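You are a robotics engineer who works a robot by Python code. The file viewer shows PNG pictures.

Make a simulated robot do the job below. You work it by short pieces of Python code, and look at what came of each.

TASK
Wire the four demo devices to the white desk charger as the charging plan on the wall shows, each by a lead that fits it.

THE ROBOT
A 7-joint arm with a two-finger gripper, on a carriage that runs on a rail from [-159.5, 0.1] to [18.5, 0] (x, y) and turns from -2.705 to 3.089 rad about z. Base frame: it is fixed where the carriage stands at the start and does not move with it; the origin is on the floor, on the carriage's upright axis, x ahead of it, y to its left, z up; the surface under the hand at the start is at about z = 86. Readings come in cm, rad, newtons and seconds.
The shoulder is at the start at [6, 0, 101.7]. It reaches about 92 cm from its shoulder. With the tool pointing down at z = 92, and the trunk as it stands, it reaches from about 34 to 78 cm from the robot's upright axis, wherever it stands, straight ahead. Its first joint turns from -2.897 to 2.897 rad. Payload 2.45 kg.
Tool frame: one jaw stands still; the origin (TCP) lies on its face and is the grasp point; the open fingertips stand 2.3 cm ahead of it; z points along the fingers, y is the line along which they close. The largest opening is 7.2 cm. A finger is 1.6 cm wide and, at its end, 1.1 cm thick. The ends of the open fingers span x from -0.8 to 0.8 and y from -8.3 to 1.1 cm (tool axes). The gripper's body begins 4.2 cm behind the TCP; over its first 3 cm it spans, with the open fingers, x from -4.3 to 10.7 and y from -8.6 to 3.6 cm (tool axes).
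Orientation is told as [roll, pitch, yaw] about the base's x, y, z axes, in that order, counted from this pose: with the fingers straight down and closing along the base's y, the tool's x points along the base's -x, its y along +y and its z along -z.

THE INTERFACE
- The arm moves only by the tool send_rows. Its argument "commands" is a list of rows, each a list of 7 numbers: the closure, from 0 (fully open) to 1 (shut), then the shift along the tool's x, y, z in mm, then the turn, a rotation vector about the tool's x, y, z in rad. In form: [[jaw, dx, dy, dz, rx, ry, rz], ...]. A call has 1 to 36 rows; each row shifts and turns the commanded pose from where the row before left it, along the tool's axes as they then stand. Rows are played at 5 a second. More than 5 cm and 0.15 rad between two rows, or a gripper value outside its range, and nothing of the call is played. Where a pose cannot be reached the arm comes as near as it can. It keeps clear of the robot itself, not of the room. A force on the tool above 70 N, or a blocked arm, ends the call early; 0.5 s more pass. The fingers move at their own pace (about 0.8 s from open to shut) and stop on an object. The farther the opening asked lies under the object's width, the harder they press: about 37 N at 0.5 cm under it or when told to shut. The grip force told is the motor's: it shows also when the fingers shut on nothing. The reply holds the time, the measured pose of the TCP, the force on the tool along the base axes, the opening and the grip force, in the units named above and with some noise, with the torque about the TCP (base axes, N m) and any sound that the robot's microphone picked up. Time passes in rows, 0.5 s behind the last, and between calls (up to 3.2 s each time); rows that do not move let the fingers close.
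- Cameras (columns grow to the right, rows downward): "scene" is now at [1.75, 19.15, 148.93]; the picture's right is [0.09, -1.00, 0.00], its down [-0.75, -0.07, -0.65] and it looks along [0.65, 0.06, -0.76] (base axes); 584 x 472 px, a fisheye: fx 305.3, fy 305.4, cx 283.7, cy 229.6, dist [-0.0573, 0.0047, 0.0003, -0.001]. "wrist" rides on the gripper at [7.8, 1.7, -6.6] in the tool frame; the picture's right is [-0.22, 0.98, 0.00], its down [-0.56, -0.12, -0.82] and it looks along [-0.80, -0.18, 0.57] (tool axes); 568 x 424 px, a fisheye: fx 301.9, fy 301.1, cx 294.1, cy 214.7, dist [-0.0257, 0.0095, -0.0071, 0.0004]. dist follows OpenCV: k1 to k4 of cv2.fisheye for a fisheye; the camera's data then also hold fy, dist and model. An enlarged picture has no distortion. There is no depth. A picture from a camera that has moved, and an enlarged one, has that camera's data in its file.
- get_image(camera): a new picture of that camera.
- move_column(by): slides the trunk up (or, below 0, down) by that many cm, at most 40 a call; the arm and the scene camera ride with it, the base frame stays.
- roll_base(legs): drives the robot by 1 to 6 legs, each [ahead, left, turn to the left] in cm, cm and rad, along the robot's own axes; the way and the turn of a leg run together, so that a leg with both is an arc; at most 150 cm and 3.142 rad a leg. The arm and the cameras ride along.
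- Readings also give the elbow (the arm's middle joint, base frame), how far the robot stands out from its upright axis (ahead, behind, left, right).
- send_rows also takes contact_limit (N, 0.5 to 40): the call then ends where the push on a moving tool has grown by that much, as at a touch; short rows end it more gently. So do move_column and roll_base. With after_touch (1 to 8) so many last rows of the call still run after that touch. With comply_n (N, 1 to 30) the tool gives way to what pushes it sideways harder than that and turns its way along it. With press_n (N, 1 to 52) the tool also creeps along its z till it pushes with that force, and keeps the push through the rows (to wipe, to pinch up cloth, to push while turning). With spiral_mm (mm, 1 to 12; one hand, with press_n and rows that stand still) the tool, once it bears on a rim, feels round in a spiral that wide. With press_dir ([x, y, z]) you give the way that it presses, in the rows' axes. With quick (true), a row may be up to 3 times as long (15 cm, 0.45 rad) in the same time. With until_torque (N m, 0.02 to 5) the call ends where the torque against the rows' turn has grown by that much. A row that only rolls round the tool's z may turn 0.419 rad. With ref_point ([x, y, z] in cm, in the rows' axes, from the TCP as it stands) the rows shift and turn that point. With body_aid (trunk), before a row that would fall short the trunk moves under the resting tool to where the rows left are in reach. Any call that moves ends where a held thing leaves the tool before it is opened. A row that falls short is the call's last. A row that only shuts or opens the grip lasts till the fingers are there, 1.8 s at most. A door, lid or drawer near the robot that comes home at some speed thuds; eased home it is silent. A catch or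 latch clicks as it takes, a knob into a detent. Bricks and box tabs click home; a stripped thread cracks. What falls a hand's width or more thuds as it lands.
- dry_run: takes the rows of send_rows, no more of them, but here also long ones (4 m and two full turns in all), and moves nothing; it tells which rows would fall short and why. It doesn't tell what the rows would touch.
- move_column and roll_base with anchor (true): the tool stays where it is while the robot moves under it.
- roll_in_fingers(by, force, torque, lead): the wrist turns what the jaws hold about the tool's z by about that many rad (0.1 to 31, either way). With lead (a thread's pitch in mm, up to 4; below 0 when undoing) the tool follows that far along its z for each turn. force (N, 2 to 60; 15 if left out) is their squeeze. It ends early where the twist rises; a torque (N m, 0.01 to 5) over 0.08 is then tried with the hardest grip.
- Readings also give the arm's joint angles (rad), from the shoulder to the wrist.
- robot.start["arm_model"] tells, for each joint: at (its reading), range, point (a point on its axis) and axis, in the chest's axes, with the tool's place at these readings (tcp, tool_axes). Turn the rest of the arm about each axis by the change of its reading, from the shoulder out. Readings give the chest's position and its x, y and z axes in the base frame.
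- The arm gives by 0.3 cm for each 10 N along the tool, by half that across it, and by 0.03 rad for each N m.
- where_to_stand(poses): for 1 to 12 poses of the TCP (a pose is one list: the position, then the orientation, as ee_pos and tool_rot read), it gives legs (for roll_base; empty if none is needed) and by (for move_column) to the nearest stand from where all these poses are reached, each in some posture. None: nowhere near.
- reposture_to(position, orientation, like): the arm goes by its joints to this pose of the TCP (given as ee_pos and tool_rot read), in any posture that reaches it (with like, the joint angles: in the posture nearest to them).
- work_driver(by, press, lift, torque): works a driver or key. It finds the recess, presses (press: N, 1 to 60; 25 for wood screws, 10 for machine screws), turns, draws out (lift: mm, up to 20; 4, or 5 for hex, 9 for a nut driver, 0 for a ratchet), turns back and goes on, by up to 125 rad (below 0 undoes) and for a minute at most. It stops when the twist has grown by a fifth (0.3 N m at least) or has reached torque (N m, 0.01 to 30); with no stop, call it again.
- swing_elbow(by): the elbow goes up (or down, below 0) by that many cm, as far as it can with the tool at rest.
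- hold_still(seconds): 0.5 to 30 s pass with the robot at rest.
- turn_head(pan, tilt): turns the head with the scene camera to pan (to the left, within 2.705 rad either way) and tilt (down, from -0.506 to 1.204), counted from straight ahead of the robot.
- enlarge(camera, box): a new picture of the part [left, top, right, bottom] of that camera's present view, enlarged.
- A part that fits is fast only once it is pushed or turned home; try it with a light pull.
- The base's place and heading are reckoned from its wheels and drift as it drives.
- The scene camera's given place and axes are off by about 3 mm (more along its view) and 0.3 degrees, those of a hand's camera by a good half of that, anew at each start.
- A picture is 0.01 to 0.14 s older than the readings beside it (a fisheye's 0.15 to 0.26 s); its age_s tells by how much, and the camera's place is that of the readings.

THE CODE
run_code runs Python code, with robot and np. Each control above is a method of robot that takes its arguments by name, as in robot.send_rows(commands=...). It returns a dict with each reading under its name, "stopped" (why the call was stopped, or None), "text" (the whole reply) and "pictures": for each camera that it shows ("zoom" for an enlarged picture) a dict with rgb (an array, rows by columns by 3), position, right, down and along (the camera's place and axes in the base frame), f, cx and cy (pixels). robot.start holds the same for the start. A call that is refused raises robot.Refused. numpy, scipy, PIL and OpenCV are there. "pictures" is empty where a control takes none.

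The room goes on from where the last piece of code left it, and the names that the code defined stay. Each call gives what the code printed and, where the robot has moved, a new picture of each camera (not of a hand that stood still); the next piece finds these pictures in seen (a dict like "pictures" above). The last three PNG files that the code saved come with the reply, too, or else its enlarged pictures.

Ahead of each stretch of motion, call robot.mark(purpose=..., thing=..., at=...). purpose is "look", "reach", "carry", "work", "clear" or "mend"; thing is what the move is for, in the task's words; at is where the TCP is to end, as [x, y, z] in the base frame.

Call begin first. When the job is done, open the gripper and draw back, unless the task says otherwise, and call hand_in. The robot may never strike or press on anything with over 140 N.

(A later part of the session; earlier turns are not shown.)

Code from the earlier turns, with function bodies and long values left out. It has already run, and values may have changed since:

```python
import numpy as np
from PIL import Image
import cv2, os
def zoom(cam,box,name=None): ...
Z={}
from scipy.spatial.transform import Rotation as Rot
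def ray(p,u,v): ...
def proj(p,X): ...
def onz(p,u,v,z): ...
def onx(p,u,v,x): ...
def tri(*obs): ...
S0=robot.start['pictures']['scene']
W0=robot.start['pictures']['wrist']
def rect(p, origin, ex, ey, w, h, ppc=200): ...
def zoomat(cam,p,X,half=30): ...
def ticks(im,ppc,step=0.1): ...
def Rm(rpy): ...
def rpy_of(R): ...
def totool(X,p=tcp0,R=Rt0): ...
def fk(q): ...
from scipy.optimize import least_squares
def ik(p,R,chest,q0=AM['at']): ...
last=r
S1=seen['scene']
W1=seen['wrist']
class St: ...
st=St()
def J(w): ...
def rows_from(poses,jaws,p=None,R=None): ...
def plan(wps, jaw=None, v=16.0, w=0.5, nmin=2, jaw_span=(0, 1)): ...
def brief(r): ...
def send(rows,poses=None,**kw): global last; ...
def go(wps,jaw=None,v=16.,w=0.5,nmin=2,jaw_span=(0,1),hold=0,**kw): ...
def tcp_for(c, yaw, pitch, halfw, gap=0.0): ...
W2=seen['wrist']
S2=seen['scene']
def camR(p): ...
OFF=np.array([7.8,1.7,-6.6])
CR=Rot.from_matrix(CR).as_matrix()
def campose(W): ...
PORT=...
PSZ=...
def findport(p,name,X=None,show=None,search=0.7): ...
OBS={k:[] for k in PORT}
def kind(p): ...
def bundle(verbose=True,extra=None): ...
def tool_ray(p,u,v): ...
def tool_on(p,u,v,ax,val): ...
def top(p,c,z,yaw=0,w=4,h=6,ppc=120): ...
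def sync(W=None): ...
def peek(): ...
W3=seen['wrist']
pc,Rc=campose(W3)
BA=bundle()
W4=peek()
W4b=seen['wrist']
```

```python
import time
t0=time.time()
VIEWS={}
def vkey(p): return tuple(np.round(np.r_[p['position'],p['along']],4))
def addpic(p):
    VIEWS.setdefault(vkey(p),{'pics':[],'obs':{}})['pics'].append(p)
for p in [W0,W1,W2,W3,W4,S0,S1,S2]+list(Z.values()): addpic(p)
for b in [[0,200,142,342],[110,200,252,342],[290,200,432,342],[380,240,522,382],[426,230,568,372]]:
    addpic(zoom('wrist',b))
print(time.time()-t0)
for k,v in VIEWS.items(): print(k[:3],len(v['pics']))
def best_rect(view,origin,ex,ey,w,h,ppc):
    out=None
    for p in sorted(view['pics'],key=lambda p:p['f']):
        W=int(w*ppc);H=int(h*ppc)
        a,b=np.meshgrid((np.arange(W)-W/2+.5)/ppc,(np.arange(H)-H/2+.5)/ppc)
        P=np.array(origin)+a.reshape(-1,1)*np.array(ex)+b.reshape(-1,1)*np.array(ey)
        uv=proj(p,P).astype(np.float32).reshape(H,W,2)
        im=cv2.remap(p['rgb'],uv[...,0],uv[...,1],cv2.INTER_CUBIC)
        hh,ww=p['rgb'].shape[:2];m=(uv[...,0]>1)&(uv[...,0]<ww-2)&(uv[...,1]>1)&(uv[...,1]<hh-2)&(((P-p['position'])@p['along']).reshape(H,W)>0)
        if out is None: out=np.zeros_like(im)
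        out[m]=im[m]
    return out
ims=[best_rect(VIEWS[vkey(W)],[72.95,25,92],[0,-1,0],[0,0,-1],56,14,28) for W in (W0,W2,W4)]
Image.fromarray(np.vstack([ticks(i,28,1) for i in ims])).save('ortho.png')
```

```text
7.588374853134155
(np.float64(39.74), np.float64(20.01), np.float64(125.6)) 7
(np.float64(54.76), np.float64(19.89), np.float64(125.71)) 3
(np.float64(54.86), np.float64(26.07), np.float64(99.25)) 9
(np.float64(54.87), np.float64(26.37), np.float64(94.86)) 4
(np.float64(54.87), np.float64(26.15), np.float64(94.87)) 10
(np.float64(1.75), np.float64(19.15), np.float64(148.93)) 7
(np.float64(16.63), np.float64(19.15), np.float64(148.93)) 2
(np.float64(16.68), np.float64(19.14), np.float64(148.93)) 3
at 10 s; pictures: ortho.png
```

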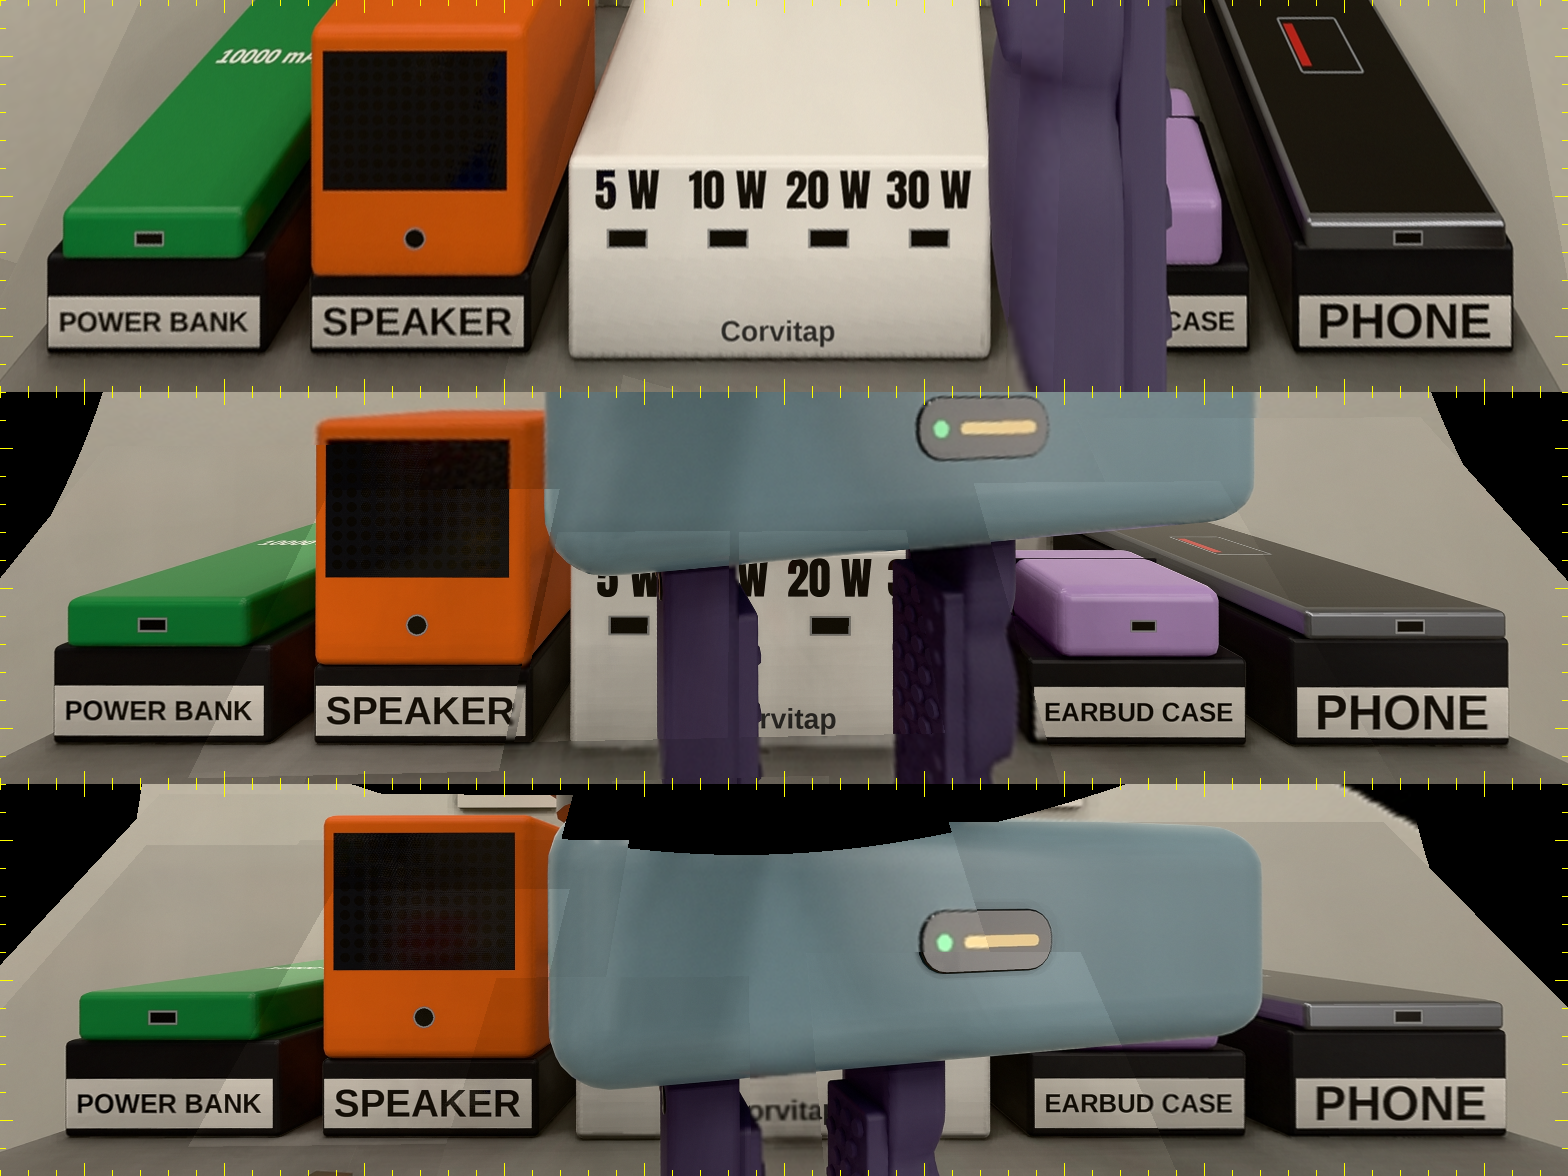

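```python
EX=np.array([0,-1.,0]);EZ=np.array([0,0,-1.])
def newview(v):
    p=v['pics'][0]
    v.setdefault('o0',np.array(p['position'],float));v.setdefault('C0',Rot.from_matrix(camR(p)).as_matrix())
    v.setdefault('o',v['o0'].copy());v.setdefault('C',v['C0'].copy());v['sc'],v['pre']=kind(p)
for v in VIEWS.values(): newview(v)
def cp(v,p):
    q=dict(p);q['position']=v['o'];q['right'],q['down'],q['along']=v['C'].T;return q
def fix(p): return cp(VIEWS[vkey(p)],p)
def covering(v,X,w,h,ex=EX,ey=EZ):
    c=np.array([X+a*w/2*ex+b*h/2*ey for a in(-1,1) for b in(-1,1)])
    for p in sorted(v['pics'],key=lambda p:-p['f']):
        q=cp(v,p)
        if ((c-q['position'])@q['along']).min()<0.5: continue
        uv=proj(q,c);H,W=p['rgb'].shape[:2]
        if uv.min()>1 and uv[:,0].max()<W-2 and uv[:,1].max()<H-2: return q
    return None
LM={};TP={};PPC=60
def fromortho(u,v,row):
    P=np.array([72.95,25-(u-784)/28,92-(v-196-392*row)/28]);return P
def mk(name,W,u,v,row,w=1.5,h=1.3):
    vw=VIEWS[vkey(W)];X=fromortho(u,v,row);q=covering(vw,X,w,h)
    LM[name]=X;TP[name]=(rect(q,X,EX,EZ,w,h,PPC).astype(np.float32).mean(2),w,h)
for n,u in [('pb1',100),('pb2',170),('pb3',240),('sp1',360),('sp2',428),('sp3',500),('eb1',1068),('eb2',1140),('eb3',1210),('ph1',1335),('ph2',1400),('ph3',1468)]: mk(n,W4,u,1103,2,1.7,1.5)
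for n,u,v in [('g1',334,969),('g2',515,969),('g3',334,833),('g4',515,833)]: mk(n,W4,u,v,2,0.6,0.6)
for n,u in [('t5a',606),('t5b',644),('t10a',704),('t10b',750),('t20a',803),('t20b',853),('t30a',903),('t30b',955)]: mk(n,W0,u,194,0,1.4,1.5)
for n,u in [('c1',740),('c2',778),('c3',818)]: mk(n,W0,u,332,0,1.4,1.1)
for k in PORT: LM[k]=BA[0][k].copy()
def handmask(v,X,wid,m=0.15):
    # True if the sight line to X passes the hand
    if v['sc']: return False
    R=v['C']@CR.T;d=R.T@(np.array(X)-v['o']);o=OFF
    for lo_,hi_ in [([-.9,-.2,-4.3],[.9,1.4,2.3]),([-.9,-wid-1.5,-4.3],[.9,-wid,2.3]),([-1.8,-8.2,-9],[1.8,2.1,-4.2])]:
        t1=(np.array(lo_)-m-o)/d;t2=(np.array(hi_)+m-o)/d
        if np.minimum(t1,t2).max()<min(np.maximum(t1,t2).min(),1): return True
    return False
def match(v,name,search=0.6):
    X=LM[name]
    if name in PORT:
        w,h=PSZ[name];q=covering(v,X,w+0.6,h+0.6)
        if q is None: return None
        u,vv,s,P=findport(q,name,X,search=search)
    else:
        T,w,h=TP[name];q=covering(v,X,w+0.4,h+0.4)
        if q is None: return None
        g=rect(q,X,EX,EZ,w+2*search,h+2*search,PPC).astype(np.float32).mean(2)
        m=cv2.matchTemplate(cv2.GaussianBlur(g,(0,0),1),cv2.GaussianBlur(T,(0,0),1),cv2.TM_CCOEFF_NORMED)
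        j,i=np.unravel_index(m.argmax(),m.shape)
        if not(0<i<m.shape[1]-1 and 0<j<m.shape[0]-1): return None
        sub=lambda a,b,c:0.5*(a-c)/(a-2*b+c)
        a=(i+sub(*m[j,i-1:i+2])+T.shape[1]/2-g.shape[1]/2)/PPC;b=(j+sub(*m[j-1:j+2,i])+T.shape[0]/2-g.shape[0]/2)/PPC
        P=X+a*EX+b*EZ;s=float(m.max())
    d=v['C'].T@(P-v['o']);return d/np.linalg.norm(d),s,(0.0003 if q['f']>500 else 0.0009),P-X
def observe(v,search=0.6,verbose=False):
    v['obs']={k:o for k,o in v['obs'].items() if k not in TP and k not in PORT}
    for n in list(TP)+list(PORT):
        w,h=(TP[n][1:] if n in TP else PSZ[n])
        if any(handmask(v,LM[n]+a*w/2*EX+b*h/2*EZ,v.get('wid',7.2),0.0) for a in(-1,1) for b in(-1,1)): continue
        r=match(v,n,search)
        if r is not None and r[1]>(0.72 if n in PORT else 0.85):
            v['obs'][n]=(r[0],r[2])
            if verbose: print(n,round(r[1],2),r[3])
VIEWS[vkey(W2)]['wid']=2.84;VIEWS[vkey(W3)]['wid']=2.84;VIEWS[vkey(W4)]['wid']=1.47
for v in VIEWS.values(): observe(v,0.7);print(v['o0'],len(v['obs']),list(v['obs']))
def addobs(name,p,u,v,sig=0.0008):
    vw=VIEWS[vkey(p)];o,d=ray(p,u,v);vw['obs'][name]=(vw['C0'].T@d,sig)
for k in('h1','h2'):
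    LM[k]=BA[0][k].copy()
    for p,u,v in OBS[k]: addobs(k,p,u,v)
MOUNT=np.zeros(15)
def solve(verbose=True):
    global MOUNT
    vs=[v for v in VIEWS.values() if len(v['obs'])>=2];names=[n for n in LM if sum(n in v['obs'] for v in vs)>=1]
    ix={n:i for i,n in enumerate(names)};nv=len(vs)
    D=[(np.array([ix[n] for n in v['obs']]),np.array([o[0] for o in v['obs'].values()]),np.array([o[1] for o in v['obs'].values()])) for v in vs]
    ip=[ix[k] for k in PORT];grp=[[ix[n] for n in names if n in TP and n[:2] in('pb','sp','eb','ph')],[ix[n] for n in names if n in('5','10','20','30') or (n in TP and n[0] in 'tc')],[ix[n] for n in names if n in TP and n[0]=='g']+[ix['sp']],ip]
    L0=np.array([LM[n] for n in names])
    def poses(x):
        wr,wt,sr,stt,od=x[:15].reshape(5,3);out=[]
        for v,e in zip(vs,x[15:15+6*nv].reshape(-1,6)):
            o=v['o0']+v['C0']@(stt if v['sc'] else wt)+e[:3];C=Rot.from_rotvec(e[3:]).as_matrix()@v['C0']@Rot.from_rotvec(sr if v['sc'] else wr).as_matrix()
            if v['pre']: Ro=Rot.from_rotvec([0,0,od[2]]).as_matrix();o=Ro@o+[od[0],od[1],0];C=Ro@C
            out.append((o,C))
        return out
    def f(x):
        X=x[15+6*nv:].reshape(-1,3);res=[]
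        for (o,C),(ii,dd,sg) in zip(poses(x),D):
            e=(X[ii]-o)@C;e/=np.linalg.norm(e,axis=1)[:,None];r=(e-dd)/sg[:,None]
            n=np.linalg.norm(r,axis=1)[:,None];res.append((r/(1+(n/2.5)**2)**0.35).ravel())
        res+=[x[:15]/np.r_[[.003]*3,[.17]*3,[.005]*3,[.35]*3,.2,.1,.002],(x[15:15+6*nv].reshape(-1,6)/[.09,.09,.07,.002,.002,.002]).ravel(),(X-L0).ravel()/3]
        res.append((X[ip,2]-X[ip,2].mean())/0.02)
        for g,s_ in zip(grp,[.02,.015,.03,.05]): res.append((X[g,0]-X[g,0].mean()-x_sl(X)*(X[g,1]-X[g,1].mean()))/s_)
        return np.concatenate(res)
    def x_sl(X): g=grp[0];return np.polyfit(X[g,1],X[g,0],1)[0]
    x0=np.r_[MOUNT,np.concatenate([v.get('e',np.zeros(6)) for v in vs]),L0.ravel()]
    s=least_squares(f,x0,x_scale='jac',max_nfev=30);MOUNT=s.x[:15]
    for v,(o,C),e in zip(vs,poses(s.x),s.x[15:15+6*nv].reshape(-1,6)): v['o'],v['C'],v['e']=o,C,e
    for n,X in zip(names,s.x[15+6*nv:].reshape(-1,3)): LM[n]=X
    if verbose:
        print('cost',s.cost,'nobs',sum(len(d[0]) for d in D),'mount',MOUNT)
        for v,(ii,dd,sg) in zip(vs,D):
            e=(np.array([LM[names[i]] for i in ii])-v['o'])@v['C'];e/=np.linalg.norm(e,axis=1)[:,None];n=np.linalg.norm(e-dd,axis=1)
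            print(v['o0'],len(ii),'e',v['e'][:3],(v['e'][3:]*1000).round(1),'med mrad',round(np.median(n)*1000,2),[names[i] for i,k in zip(ii,n/sg) if k>5])
        for n in names:
            if n in PORT or n not in TP or n in('sp2','eb2','c2','g2'): print(n,LM[n])
solve()
for v in VIEWS.values(): observe(v,0.3)
solve()
```

```text
[ 39.74  20.01 125.6 ] 31 ['pb1', 'pb2', 'pb3', 'sp1', 'sp2', 'sp3', 'eb3', 'ph1', 'ph2', 'ph3', 'g1', 'g2', 'g3', 'g4', 't5a', 't5b', 't10a', 't10b', 't20a', 't20b', 't30a', 'c1', 'c2', 'c3', '5', '10', '20', '30', 'pb', 'sp', 'ph']
[ 54.76  19.89 125.71] 19 ['g1', 'g2', 'g3', 'g4', 't5a', 't5b', 't10a', 't10b', 't20a', 't20b', 't30a', 'c1', 'c2', 'c3', '5', '10', '20', '30', 'sp']
[54.86 26.07 99.25] 21 ['pb1', 'pb2', 'pb3', 'sp1', 'sp2', 'sp3', 'eb2', 'eb3', 'ph1', 'ph2', 'ph3', 'g1', 'g2', 'g3', 'g4', 'c3', '20', 'pb', 'sp', 'eb', 'ph']
[54.87 26.37 94.86] 16 ['pb1', 'pb2', 'pb3', 'sp1', 'sp2', 'sp3', 'eb1', 'eb3', 'ph1', 'ph3', 'g1', 'g2', 'g3', 'c3', 'pb', 'sp']
[54.87 26.15 94.87] 19 ['pb1', 'pb2', 'pb3', 'sp1', 'sp2', 'sp3', 'eb1', 'eb2', 'eb3', 'ph1', 'ph2', 'ph3', 'g1', 'g2', 'g3', 'g4', 'pb', 'sp', 'ph']
[  1.75  19.15 148.93] 32 ['pb1', 'pb2', 'pb3', 'sp1', 'sp2', 'sp3', 'eb1', 'eb2', 'eb3', 'ph1', 'ph2', 'ph3', 'g1', 'g2', 'g3', 'g4', 't5a', 't5b', 't10a', 't10b', 't20a', 't20b', 't30a', 't30b', 'c1', 'c2', 'c3', '5', '10', '20', '30', 'sp']
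[ 16.63  19.15 148.93] 22 ['sp3', 'g1', 'g2', 'g3', 'g4', 't5a', 't5b', 't10a', 't10b', 't20a', 't20b', 't30a', 't30b', 'c1', 'c2', 'c3', '5', '10', '20', '30', 'sp', 'ph']
[ 16.68  19.14 148.93] 17 ['pb1', 'pb2', 'pb3', 'sp1', 'sp2', 'sp3', 'eb1', 'eb2', 'eb3', 'ph1', 'ph2', 'g1', 'g2', 'g3', 'g4', 'sp', 'eb']
cost 39.14080721423445 nobs 187 mount [-0.002  0.     0.001 -0.007 -0.011  0.01  -0.002 -0.002  0.001  0.015
 -0.017 -0.052  0.035 -0.001 -0.001]
[ 39.74  20.01 125.6 ] 33 e [ 0.036 -0.013  0.008] [ 0.6 -0.5 -0.6] med mrad 0.05 []
[ 54.76  19.89 125.71] 19 e [-0.04  -0.009 -0.014] [ 0.5  1.2 -0.9] med mrad 0.16 []
[54.86 26.07 99.25] 23 e [ 0.107 -0.005 -0.028] [-1.6 -0.5 -0.1] med mrad 0.06 []
[54.87 26.37 94.86] 18 e [-0.044 -0.052  0.02 ] [ 0.6 -1.6  0.1] med mrad 0.14 []
[54.87 26.15 94.87] 19 e [-0.064  0.079  0.011] [0.4 0.  1.3] med mrad 0.08 []
[  1.75  19.15 148.93] 34 e [-0.029  0.012  0.008] [0.3 0.5 0.3] med mrad 0.04 []
[ 16.63  19.15 148.93] 24 e [ 0.051  0.003 -0.013] [-0.2 -0.7 -0.2] med mrad 0.08 ['ph']
[ 16.68  19.14 148.93] 17 e [-0.023 -0.017  0.007] [ 0.2  0.6 -0. ] med mrad 0.04 []
sp2 [73.277 38.059 87.506]
eb2 [73.237 12.146 87.502]
g2 [73.069 34.789 92.415]
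c2 [73.063 25.132 87.339]
5 [73.064 30.496 90.664]
10 [73.057 26.909 90.663]
20 [73.05  23.322 90.669]
30 [73.043 19.729 90.664]
pb [73.091 47.526 90.666]
sp [73.065 38.067 90.676]
eb [73.039 12.164 90.673]
ph [73.013  2.683 90.674]
h1 [64.81  26.027 86.837]
h2 [64.943 25.445 86.861]
cost 35.01900394898703 nobs 187 mount [-0.002  0.     0.001 -0.002  0.     0.022 -0.002 -0.002  0.001  0.001
 -0.027 -0.052  0.029  0.001 -0.001]
[ 39.74  20.01 125.6 ] 33 e [ 0.034 -0.012  0.01 ] [ 0.6 -0.5 -0.7] med mrad 0.05 []
[ 54.76  19.89 125.71] 20 e [-0.034 -0.01  -0.012] [ 0.4  1.3 -0.6] med mrad 0.18 []
[54.86 26.07 99.25] 23 e [ 0.106 -0.006 -0.03 ] [-1.5 -0.6 -0.1] med mrad 0.07 []
[54.87 26.37 94.86] 18 e [-0.043 -0.052  0.019] [ 0.6 -1.6  0. ] med mrad 0.13 []
[54.87 26.15 94.87] 19 e [-0.063  0.08   0.011] [0.4 0.1 1.2] med mrad 0.08 []
[  1.75  19.15 148.93] 34 e [-0.028  0.013  0.008] [0.3 0.5 0.4] med mrad 0.04 []
[ 16.63  19.15 148.93] 23 e [ 0.051  0.004 -0.013] [-0.2 -0.7 -0.3] med mrad 0.06 []
[ 16.68  19.14 148.93] 17 e [-0.023 -0.017  0.007] [0.2 0.6 0. ] med mrad 0.04 []
sp2 [73.299 38.066 87.509]
eb2 [73.26  12.15  87.503]
g2 [73.09  34.797 92.419]
c2 [73.088 25.138 87.339]
5 [73.088 30.503 90.666]
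10 [73.081 26.915 90.665]
20 [73.075 23.327 90.671]
30 [73.069 19.734 90.666]
pb [73.112 47.535 90.67 ]
sp [73.086 38.075 90.68 ]
eb [73.053 12.171 90.678]
ph [73.036  2.683 90.676]
h1 [64.831 26.033 86.838]
h2 [64.964 25.451 86.861]
at 10 s; pictures: none, as the robot has not moved
```

```python
q2=fix(Z['w2p']);q3=fix(Z['w3p']);q4=fix(Z['w4p'])
print('corner tri',tri((q2,268,501),(q3,320,532)),'root',tri((q2,240,410),(q3,274,442)))
for z in (86.7,86.8,86.9):
    a=onz(q2,240,410,z);b=onz(q2,354,389,z);c=onz(q2,268,501,z);print(z,'w',np.linalg.norm(a-b),'len',np.linalg.norm(a-c),'holes',np.linalg.norm(onz(q2,338,445,z)-onz(q2,282,456,z)))
# shelf height from the foot of the stands
v=VIEWS[vkey(W4)]
ims=[]
for n in ('sp2','eb2'):
    X=LM[n].copy();X[2]=86.5;X[0]-=0.0
    ims.append(ticks(rect(covering(v,X,2,1.5),X,EX,EZ,2,2,200),200))
Image.fromarray(np.hstack(ims)).save('foot.png')
def tpose(v): R=v['C']@CR.T;return v['o']-R@OFF,R
p4,R4=tpose(v);print(p4,rpy_of(R4))
for z in (86.8,86.85):
    c=onz(q4,301,528,z);a=onz(q4,257,436,z);e=onz(q4,358,521,z);h=onz(q4,318,481,z)
    print(z,[R4.T@(x-p4) for x in (c,a,e,h)])
Image.fromarray(top(q4,p4+R4@np.array([-1.2,-0.85,0]),86.82,rpy_of(R4)[2],3,5,160)).save('t.png')
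```

```text
corner tri (array([65.526, 25.301, 86.893]), [0.008, 0.008]) root (array([64.303, 25.05 , 86.996]), [0.004, 0.004])
86.7 w 1.178763700809537 len 1.1870423265904102 holes 0.6015581688786131
86.8 w 1.169339259959514 len 1.1775516965466355 holes 0.5967485964625693
86.9 w 1.1599148191094948 len 1.168061066502847 holes 0.5919390240465291
[62.833 26.405 88.301] [-0.003 -0.004  0.238]
86.8 [array([-2.449, -1.494,  1.513]), array([-1.289, -1.505,  1.509]), array([-2.457, -1.03 ,  1.512]), array([-1.901, -1.205,  1.511])]
86.85 [array([-2.385, -1.474,  1.463]), array([-1.233, -1.485,  1.459]), array([-2.393, -1.013,  1.462]), array([-1.841, -1.187,  1.46 ])]
at 10 s; pictures: foot.png, t.png
```

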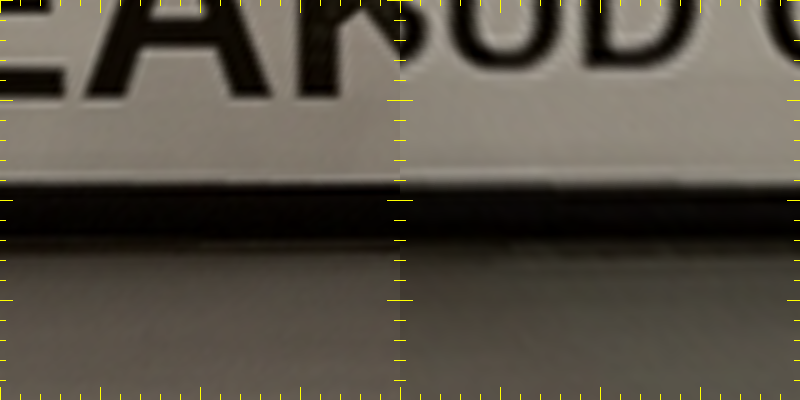

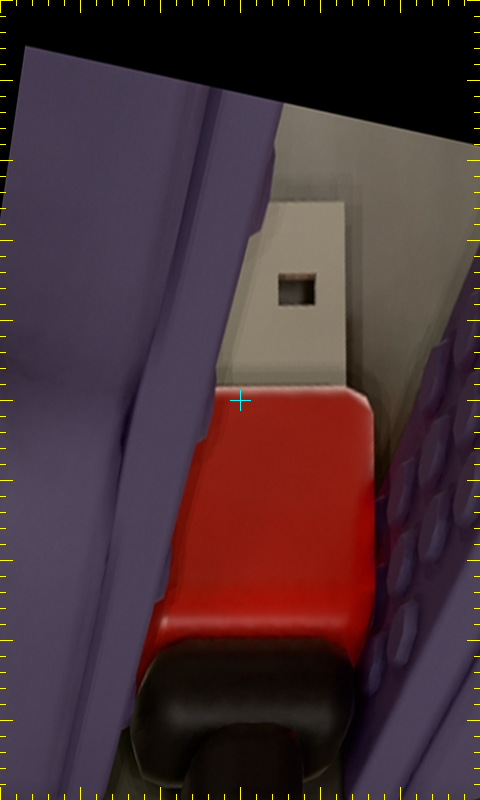

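```python
FY=-0.002
def locate(boxes=None,wid=None,W=None):
    W=W or robot.get_image(camera='wrist')['pictures']['wrist']
    addpic(W);v=VIEWS[vkey(W)];newview(v);v['wid']=last['gripper_width'] if wid is None else wid
    for b in boxes or []: addpic(zoom('wrist',b))
    wr,wt=MOUNT[:3],MOUNT[3:6]
    ob=v['o0']+v['C0']@wt;Cb=v['C0']@Rot.from_rotvec(wr).as_matrix();v['o'],v['C']=ob,Cb
    for srch in (0.6,0.25):
        observe(v,srch)
        if len(v['obs'])==0: print('no marks');break
        X=np.array([LM[n] for n in v['obs']]);dd=np.array([o[0] for o in v['obs'].values()]);sg=np.array([o[1] for o in v['obs'].values()])
        def f(e,raw=False):
            d=(X-ob-e[:3])@(Rot.from_rotvec(e[3:]).as_matrix()@Cb);d/=np.linalg.norm(d,axis=1)[:,None];r=(d-dd)/sg[:,None];n=np.linalg.norm(r,axis=1)[:,None]
            if raw: return n[:,0]*sg
            return np.r_[(r/(1+(n/2.5)**2)**0.35).ravel(),e/[.1,.1,.08,.002,.002,.002]]
        s=least_squares(f,np.zeros(6),x_scale=[.1]*3+[.002]*3);e=s.x
        v['o'],v['C'],v['e']=ob+e[:3],Rot.from_rotvec(e[3:]).as_matrix()@Cb,e
    p,R=tpose(v)
    if len(v['obs']):
        sd=np.sqrt(np.diag(np.linalg.inv(s.jac.T@s.jac)));n=f(e,True)
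        print('   marks',len(n),'med/max mrad',round(np.median(n)*1e3,2),round(n.max()*1e3,2),'sd',sd[:3],'e',e[:3])
    print('   located',p,rpy_of(R),'minus cmd',p-st.p,rpy_of(R)-rpy_of(st.R))
    return v,p,R
def pose_for_tip(tip,port,gap,R):
    X=LM[port]-gap*np.array([np.cos(FY),np.sin(FY),0]);return X-R@tip
st.p,st.R=p4.copy(),R4.copy()
TIP=np.array([-2.385,-0.889,1.69]);RI=Rm([-0.002,-0.003,FY])
pt=pose_for_tip(TIP,'20',0.5,RI);print(pt)
robot.mark(purpose='carry',thing="red lead's USB-A plug to the charger's 20 W port",at=[float(x) for x in pt+[1.6,0,0]])
r=go([([64.5,25.8,91.3],[0,0,0.17]),(pt,RI)],v=7)
```

```text
[70.186 24.226 92.352]
t 12.4 pos [70.29, 24.38, 92.55] rot [0.002, 0.0, -0.006] F [-0.4, -0.4, 0.0] T [-0.03, 0.03, -0.01] w 1.47 gf 36.7 stopped: None
   > joints allow a turn about the tool's z of: [4.712, -3.84]
   cmd [70.186 24.226 92.352] [-0.002 -0.003 -0.002]
at 12 s; pictures: scene, wrist
```

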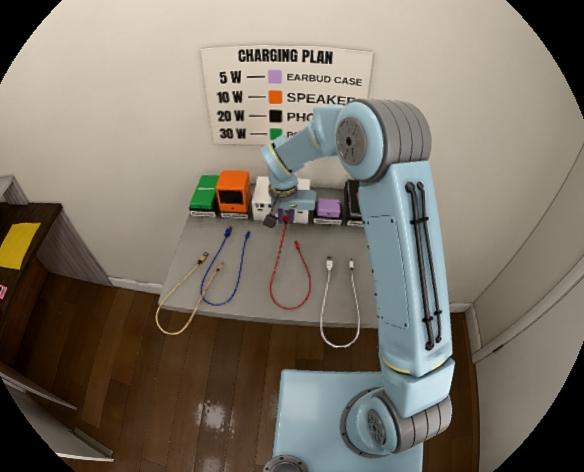

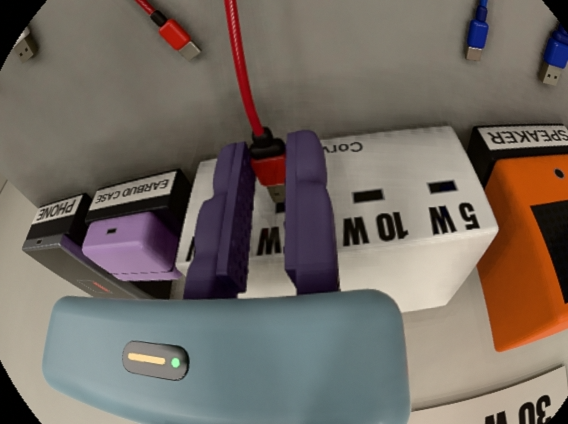

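```python
v,p,R=locate([[330,120,480,270],[430,100,568,238],[60,150,200,290],[0,170,120,290]])
zp=zoom('wrist',[225,135,320,230]);addpic(zp)
def overlay(zp,v,port,TIP,hw,ht,L=1.2,name='o.png'):
    q=cp(v,zp);p,R=tpose(v);im=zp['rgb'].copy()
    def poly(P,c): cv2.polylines(im,[(proj(q,P)*16).astype(np.int32)],True,c,1,cv2.LINE_AA,4)
    if port:
        w,h=PSZ[port];poly([LM[port]+a*w/2*EX+b*h/2*EZ for a,b in[(-1,-1),(1,-1),(1,1),(-1,1)]],(0,255,255))
        print('   port minus tip',LM[port]-(p+R@TIP))
    poly([p+R@(TIP+[a,b*hw,-ht]) for a,b in[(0,-1),(0,1),(L,1),(L,-1)]],(255,255,0))
    Image.fromarray(im).save(name)
overlay(zp,v,'20',TIP,0.585,0.225)
```

```text
marks 18 med/max mrad 0.24 0.66 sd [0.01  0.005 0.01 ] e [-0.255 -0.233 -0.102]
   located [70.013 24.207 92.349] [ 0.002 -0.001  0.003] minus cmd [-0.173 -0.018 -0.002] [0.004 0.002 0.005]
   port minus tip [ 0.672 -0.001  0.011]
at 12 s; pictures: o.png
```

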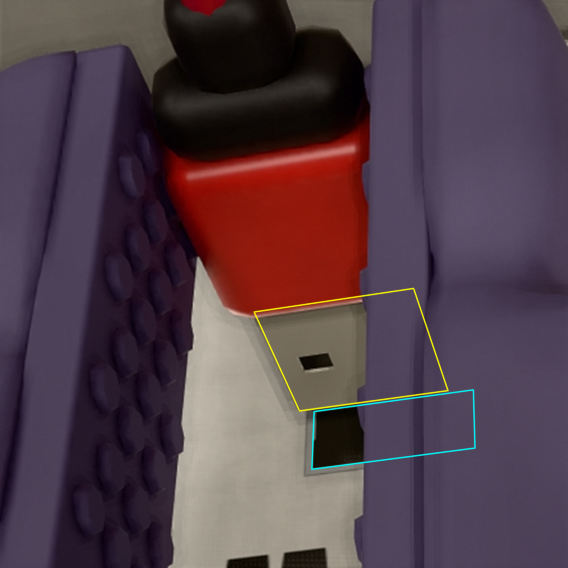

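```python
st.p,st.R=p.copy(),R.copy()
AX=np.array([np.cos(FY),np.sin(FY),0])
def line_rows(d,n,jaw=None):
    dd=st.R.T@np.array(d,float)*10/n
    return [[st.jaw if jaw is None else jaw,*map(float,dd),0,0,0]]*n
robot.mark(purpose='work',thing="push the red lead's USB-A plug into the 20 W port",at=[float(x) for x in p+AX*1.8])
r=send(line_rows(AX*0.5,3)+line_rows(AX*1.5,15),contact_limit=8)
v,p,R=locate([[330,120,480,270],[430,100,568,238],[60,150,200,290]])
zp=zoom('wrist',[225,115,320,210]);addpic(zp);overlay(zp,v,'20',TIP,0.585,0.225)
```

```text
t 15.7 pos [71.44, 24.36, 92.39] rot [0.005, -0.001, -0.004] F [0.5, 2.6, 0.0] T [0.05, -0.03, 0.07] w 1.47 gf 37.1 stopped: stopped in row 14: the force on the tool changed by as much as was asked; the commanded pose now lies on the row's line, as far along as the tool got
   > joints allow a turn about the tool's z of: [4.712, -3.665]
   > stopped in row 14: the force on the tool changed by as much as was asked; the commanded pose now lies on the row's line, as far along as the tool got
   cmd [71.44 24.36 92.39] [ 0.005 -0.001 -0.004]
   marks 14 med/max mrad 0.37 2.22 sd [0.01  0.006 0.009] e [-0.148 -0.059  0.116]
   located [71.361 24.217 92.397] [ 0.004 -0.001 -0.004] minus cmd [-0.079 -0.143  0.007] [-0.001 -0.    -0.   ]
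   port minus tip [-0.67   0.002 -0.036]
at 16 s; pictures: scene, wrist, o.png
```

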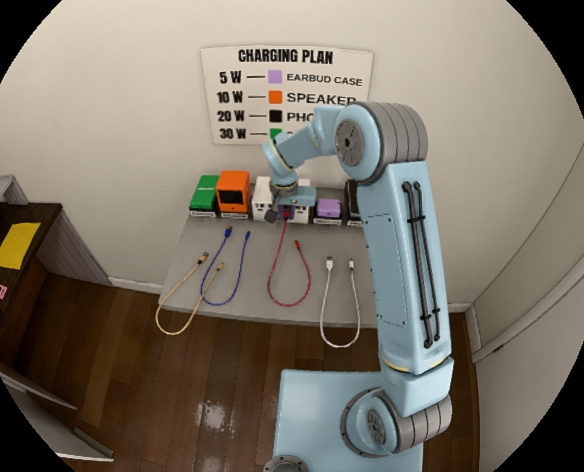

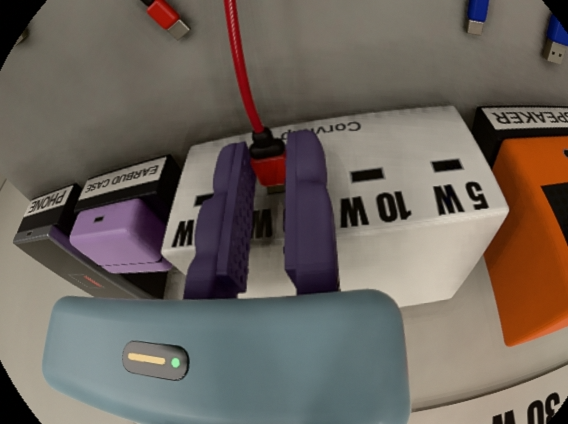

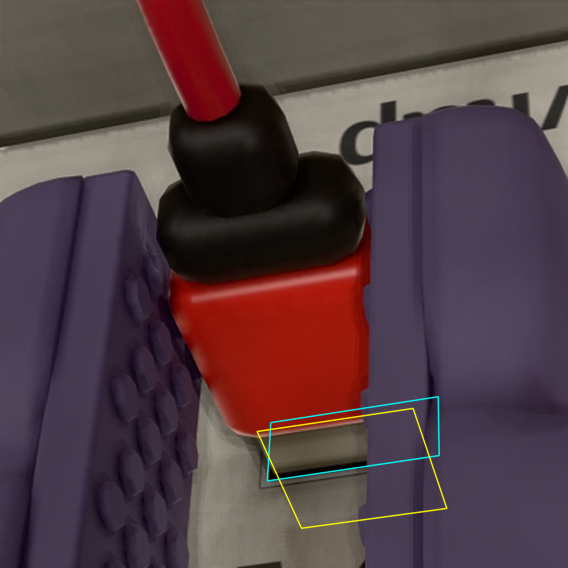

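```python
st.p,st.R=p.copy(),R.copy()
r=send(line_rows(AX*0.1+[0,0.03,-0.01],1)+line_rows(AX*0.9,11),contact_limit=22)
v,p,R=locate([[330,110,480,260],[430,90,568,228],[50,140,190,280]])
zp=zoom('wrist',[225,115,320,210]);addpic(zp);overlay(zp,v,'20',TIP,0.585,0.225)
```

```text
t 18.4 pos [72.0, 24.29, 92.43] rot [0.002, 0.007, -0.01] F [-11.5, 0.0, 2.5] T [-0.02, 0.11, -0.07] w 1.47 gf 36.8 stopped: None
   > joints allow a turn about the tool's z of: [4.712, -3.665]
   > heard: snap
   cmd [72.361 24.245 92.387] [ 0.004 -0.001 -0.004]
   marks 10 med/max mrad 0.4 1.29 sd [0.017 0.017 0.016] e [-0.165  0.023  0.067]
   located [71.821 24.257 92.422] [ 0.001  0.005 -0.01 ] minus cmd [-0.54   0.011  0.035] [-0.003  0.007 -0.006]
   port minus tip [-1.113 -0.019 -0.048]
at 19 s; pictures: scene, wrist, o.png
```

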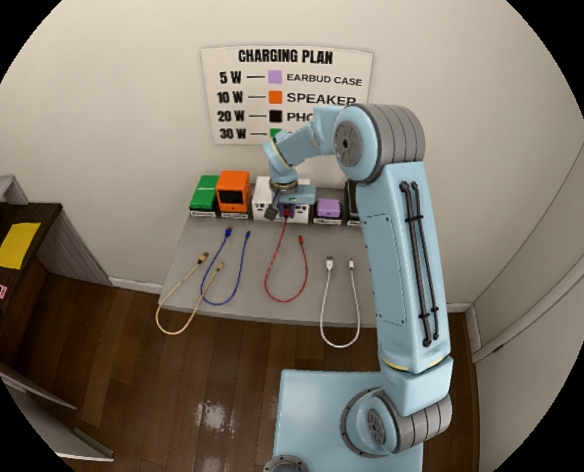

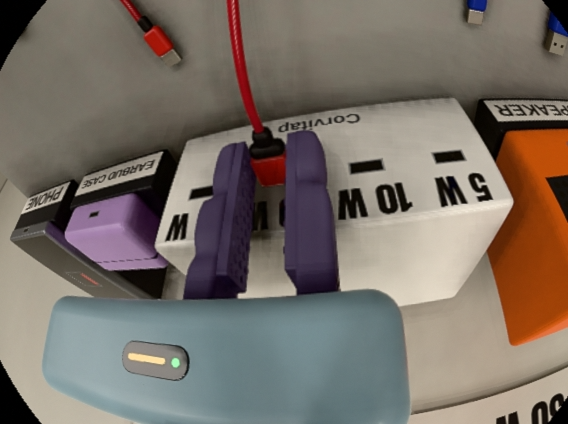

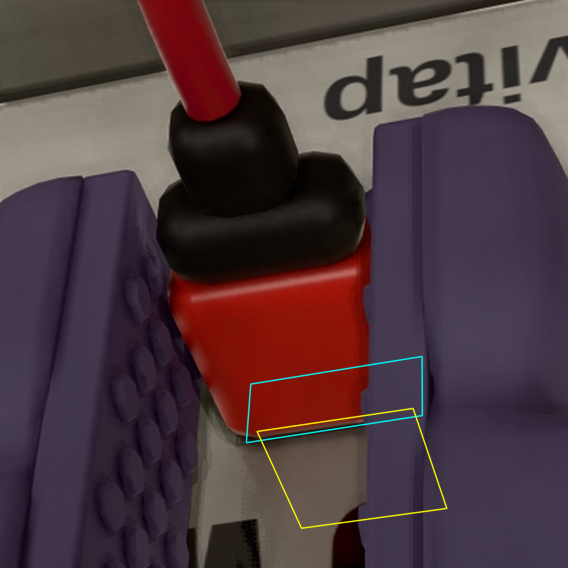

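```python
robot.mark(purpose='work',thing="light pull on the red lead's USB-A plug",at=[float(x) for x in p])
r=send(line_rows(-AX*0.68,4)+[[1,0,0,0,0,0,0]]*2)
v,p,R=locate([[330,110,480,260],[430,90,568,228],[50,140,190,280]])
zp=zoom('wrist',[225,115,320,210]);addpic(zp);overlay(zp,v,'20',TIP,0.585,0.225)
```

```text
t 20.4 pos [71.97, 24.27, 92.41] rot [0.005, -0.007, -0.001] F [4.6, 4.0, 1.5] T [0.06, -0.06, 0.06] w 1.47 gf 36.3 stopped: None
   > mean force: [4.24, 3.58, 0.57]
   > joints allow a turn about the tool's z of: [4.712, -3.665]
   cmd [71.681 24.247 92.387] [ 0.004 -0.001 -0.004]
   marks 15 med/max mrad 0.37 2.0 sd [0.009 0.006 0.008] e [-0.151  0.017  0.003]
   located [71.872 24.224 92.383] [ 0.005 -0.008 -0.003] minus cmd [ 0.191 -0.023 -0.004] [ 0.001 -0.006  0.001]
   port minus tip [-1.193 -0.007 -0.037]
at 20 s; pictures: scene, wrist, o.png
```

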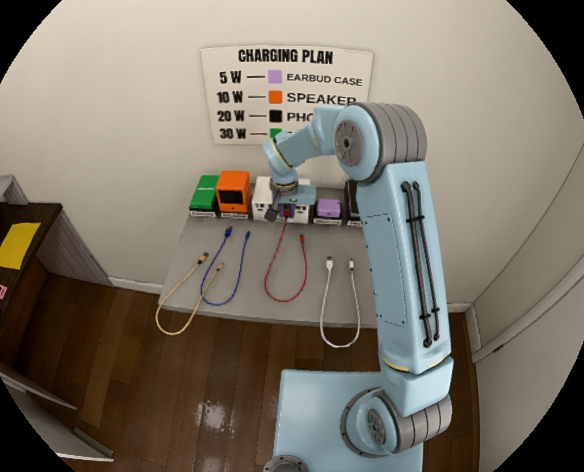

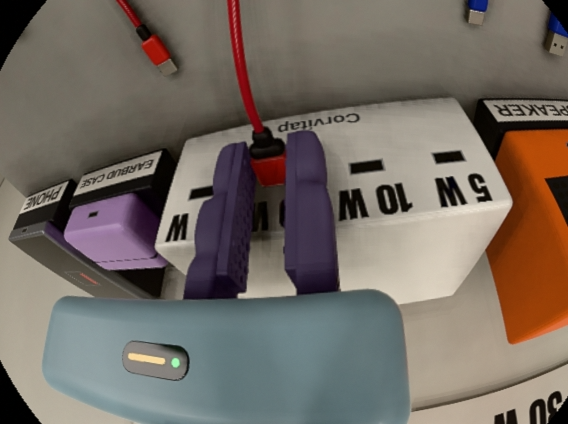

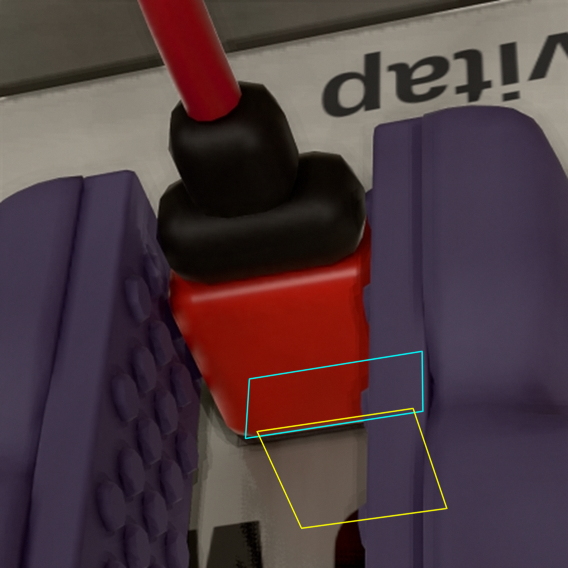

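```python
def scene_view():
    S=robot.get_image(camera='scene')['pictures']['scene'];addpic(S);v=VIEWS[vkey(S)];newview(v)
    v['o']=v['o0']+v['C0']@MOUNT[9:12];v['C']=v['C0']@Rot.from_rotvec(MOUNT[6:9]).as_matrix()
    for b in [[145,170,275,300],[260,170,390,300],[145,240,275,370],[260,240,390,370]]: addpic(zoom('scene',b))
    return v
def topmap(v,z=86.5,ppc=20,c=(57,26),w=62,h=44):
    vv={'pics':[cp(v,p) for p in v['pics']]}
    im=best_rect(vv,[c[0],c[1],z],[0,-1,0],[-1,0,0],w,h,ppc).copy()
    for y in range(-5,60,5):
        u=int((c[1]-y+w/2)*ppc);cv2.line(im,(u,0),(u,12),(255,255,0),1);cv2.putText(im,str(y),(u-8,26),0,0.45,(255,255,0),1)
        for x in range(35,80,5): cv2.circle(im,(u,int((c[0]-x+h/2)*ppc)),1,(255,255,0),-1)
    for x in range(35,80,5):
        vv_=int((c[0]-x+h/2)*ppc);cv2.putText(im,str(x),(2,vv_+4),0,0.45,(255,255,0),1)
    return im
vs=scene_view()
Image.fromarray(topmap(vs)).save('top.png')
Image.fromarray(topmap(VIEWS[vkey(S0)])).save('top0.png')
```

```text
at 20 s; pictures: top.png, top0.png
```

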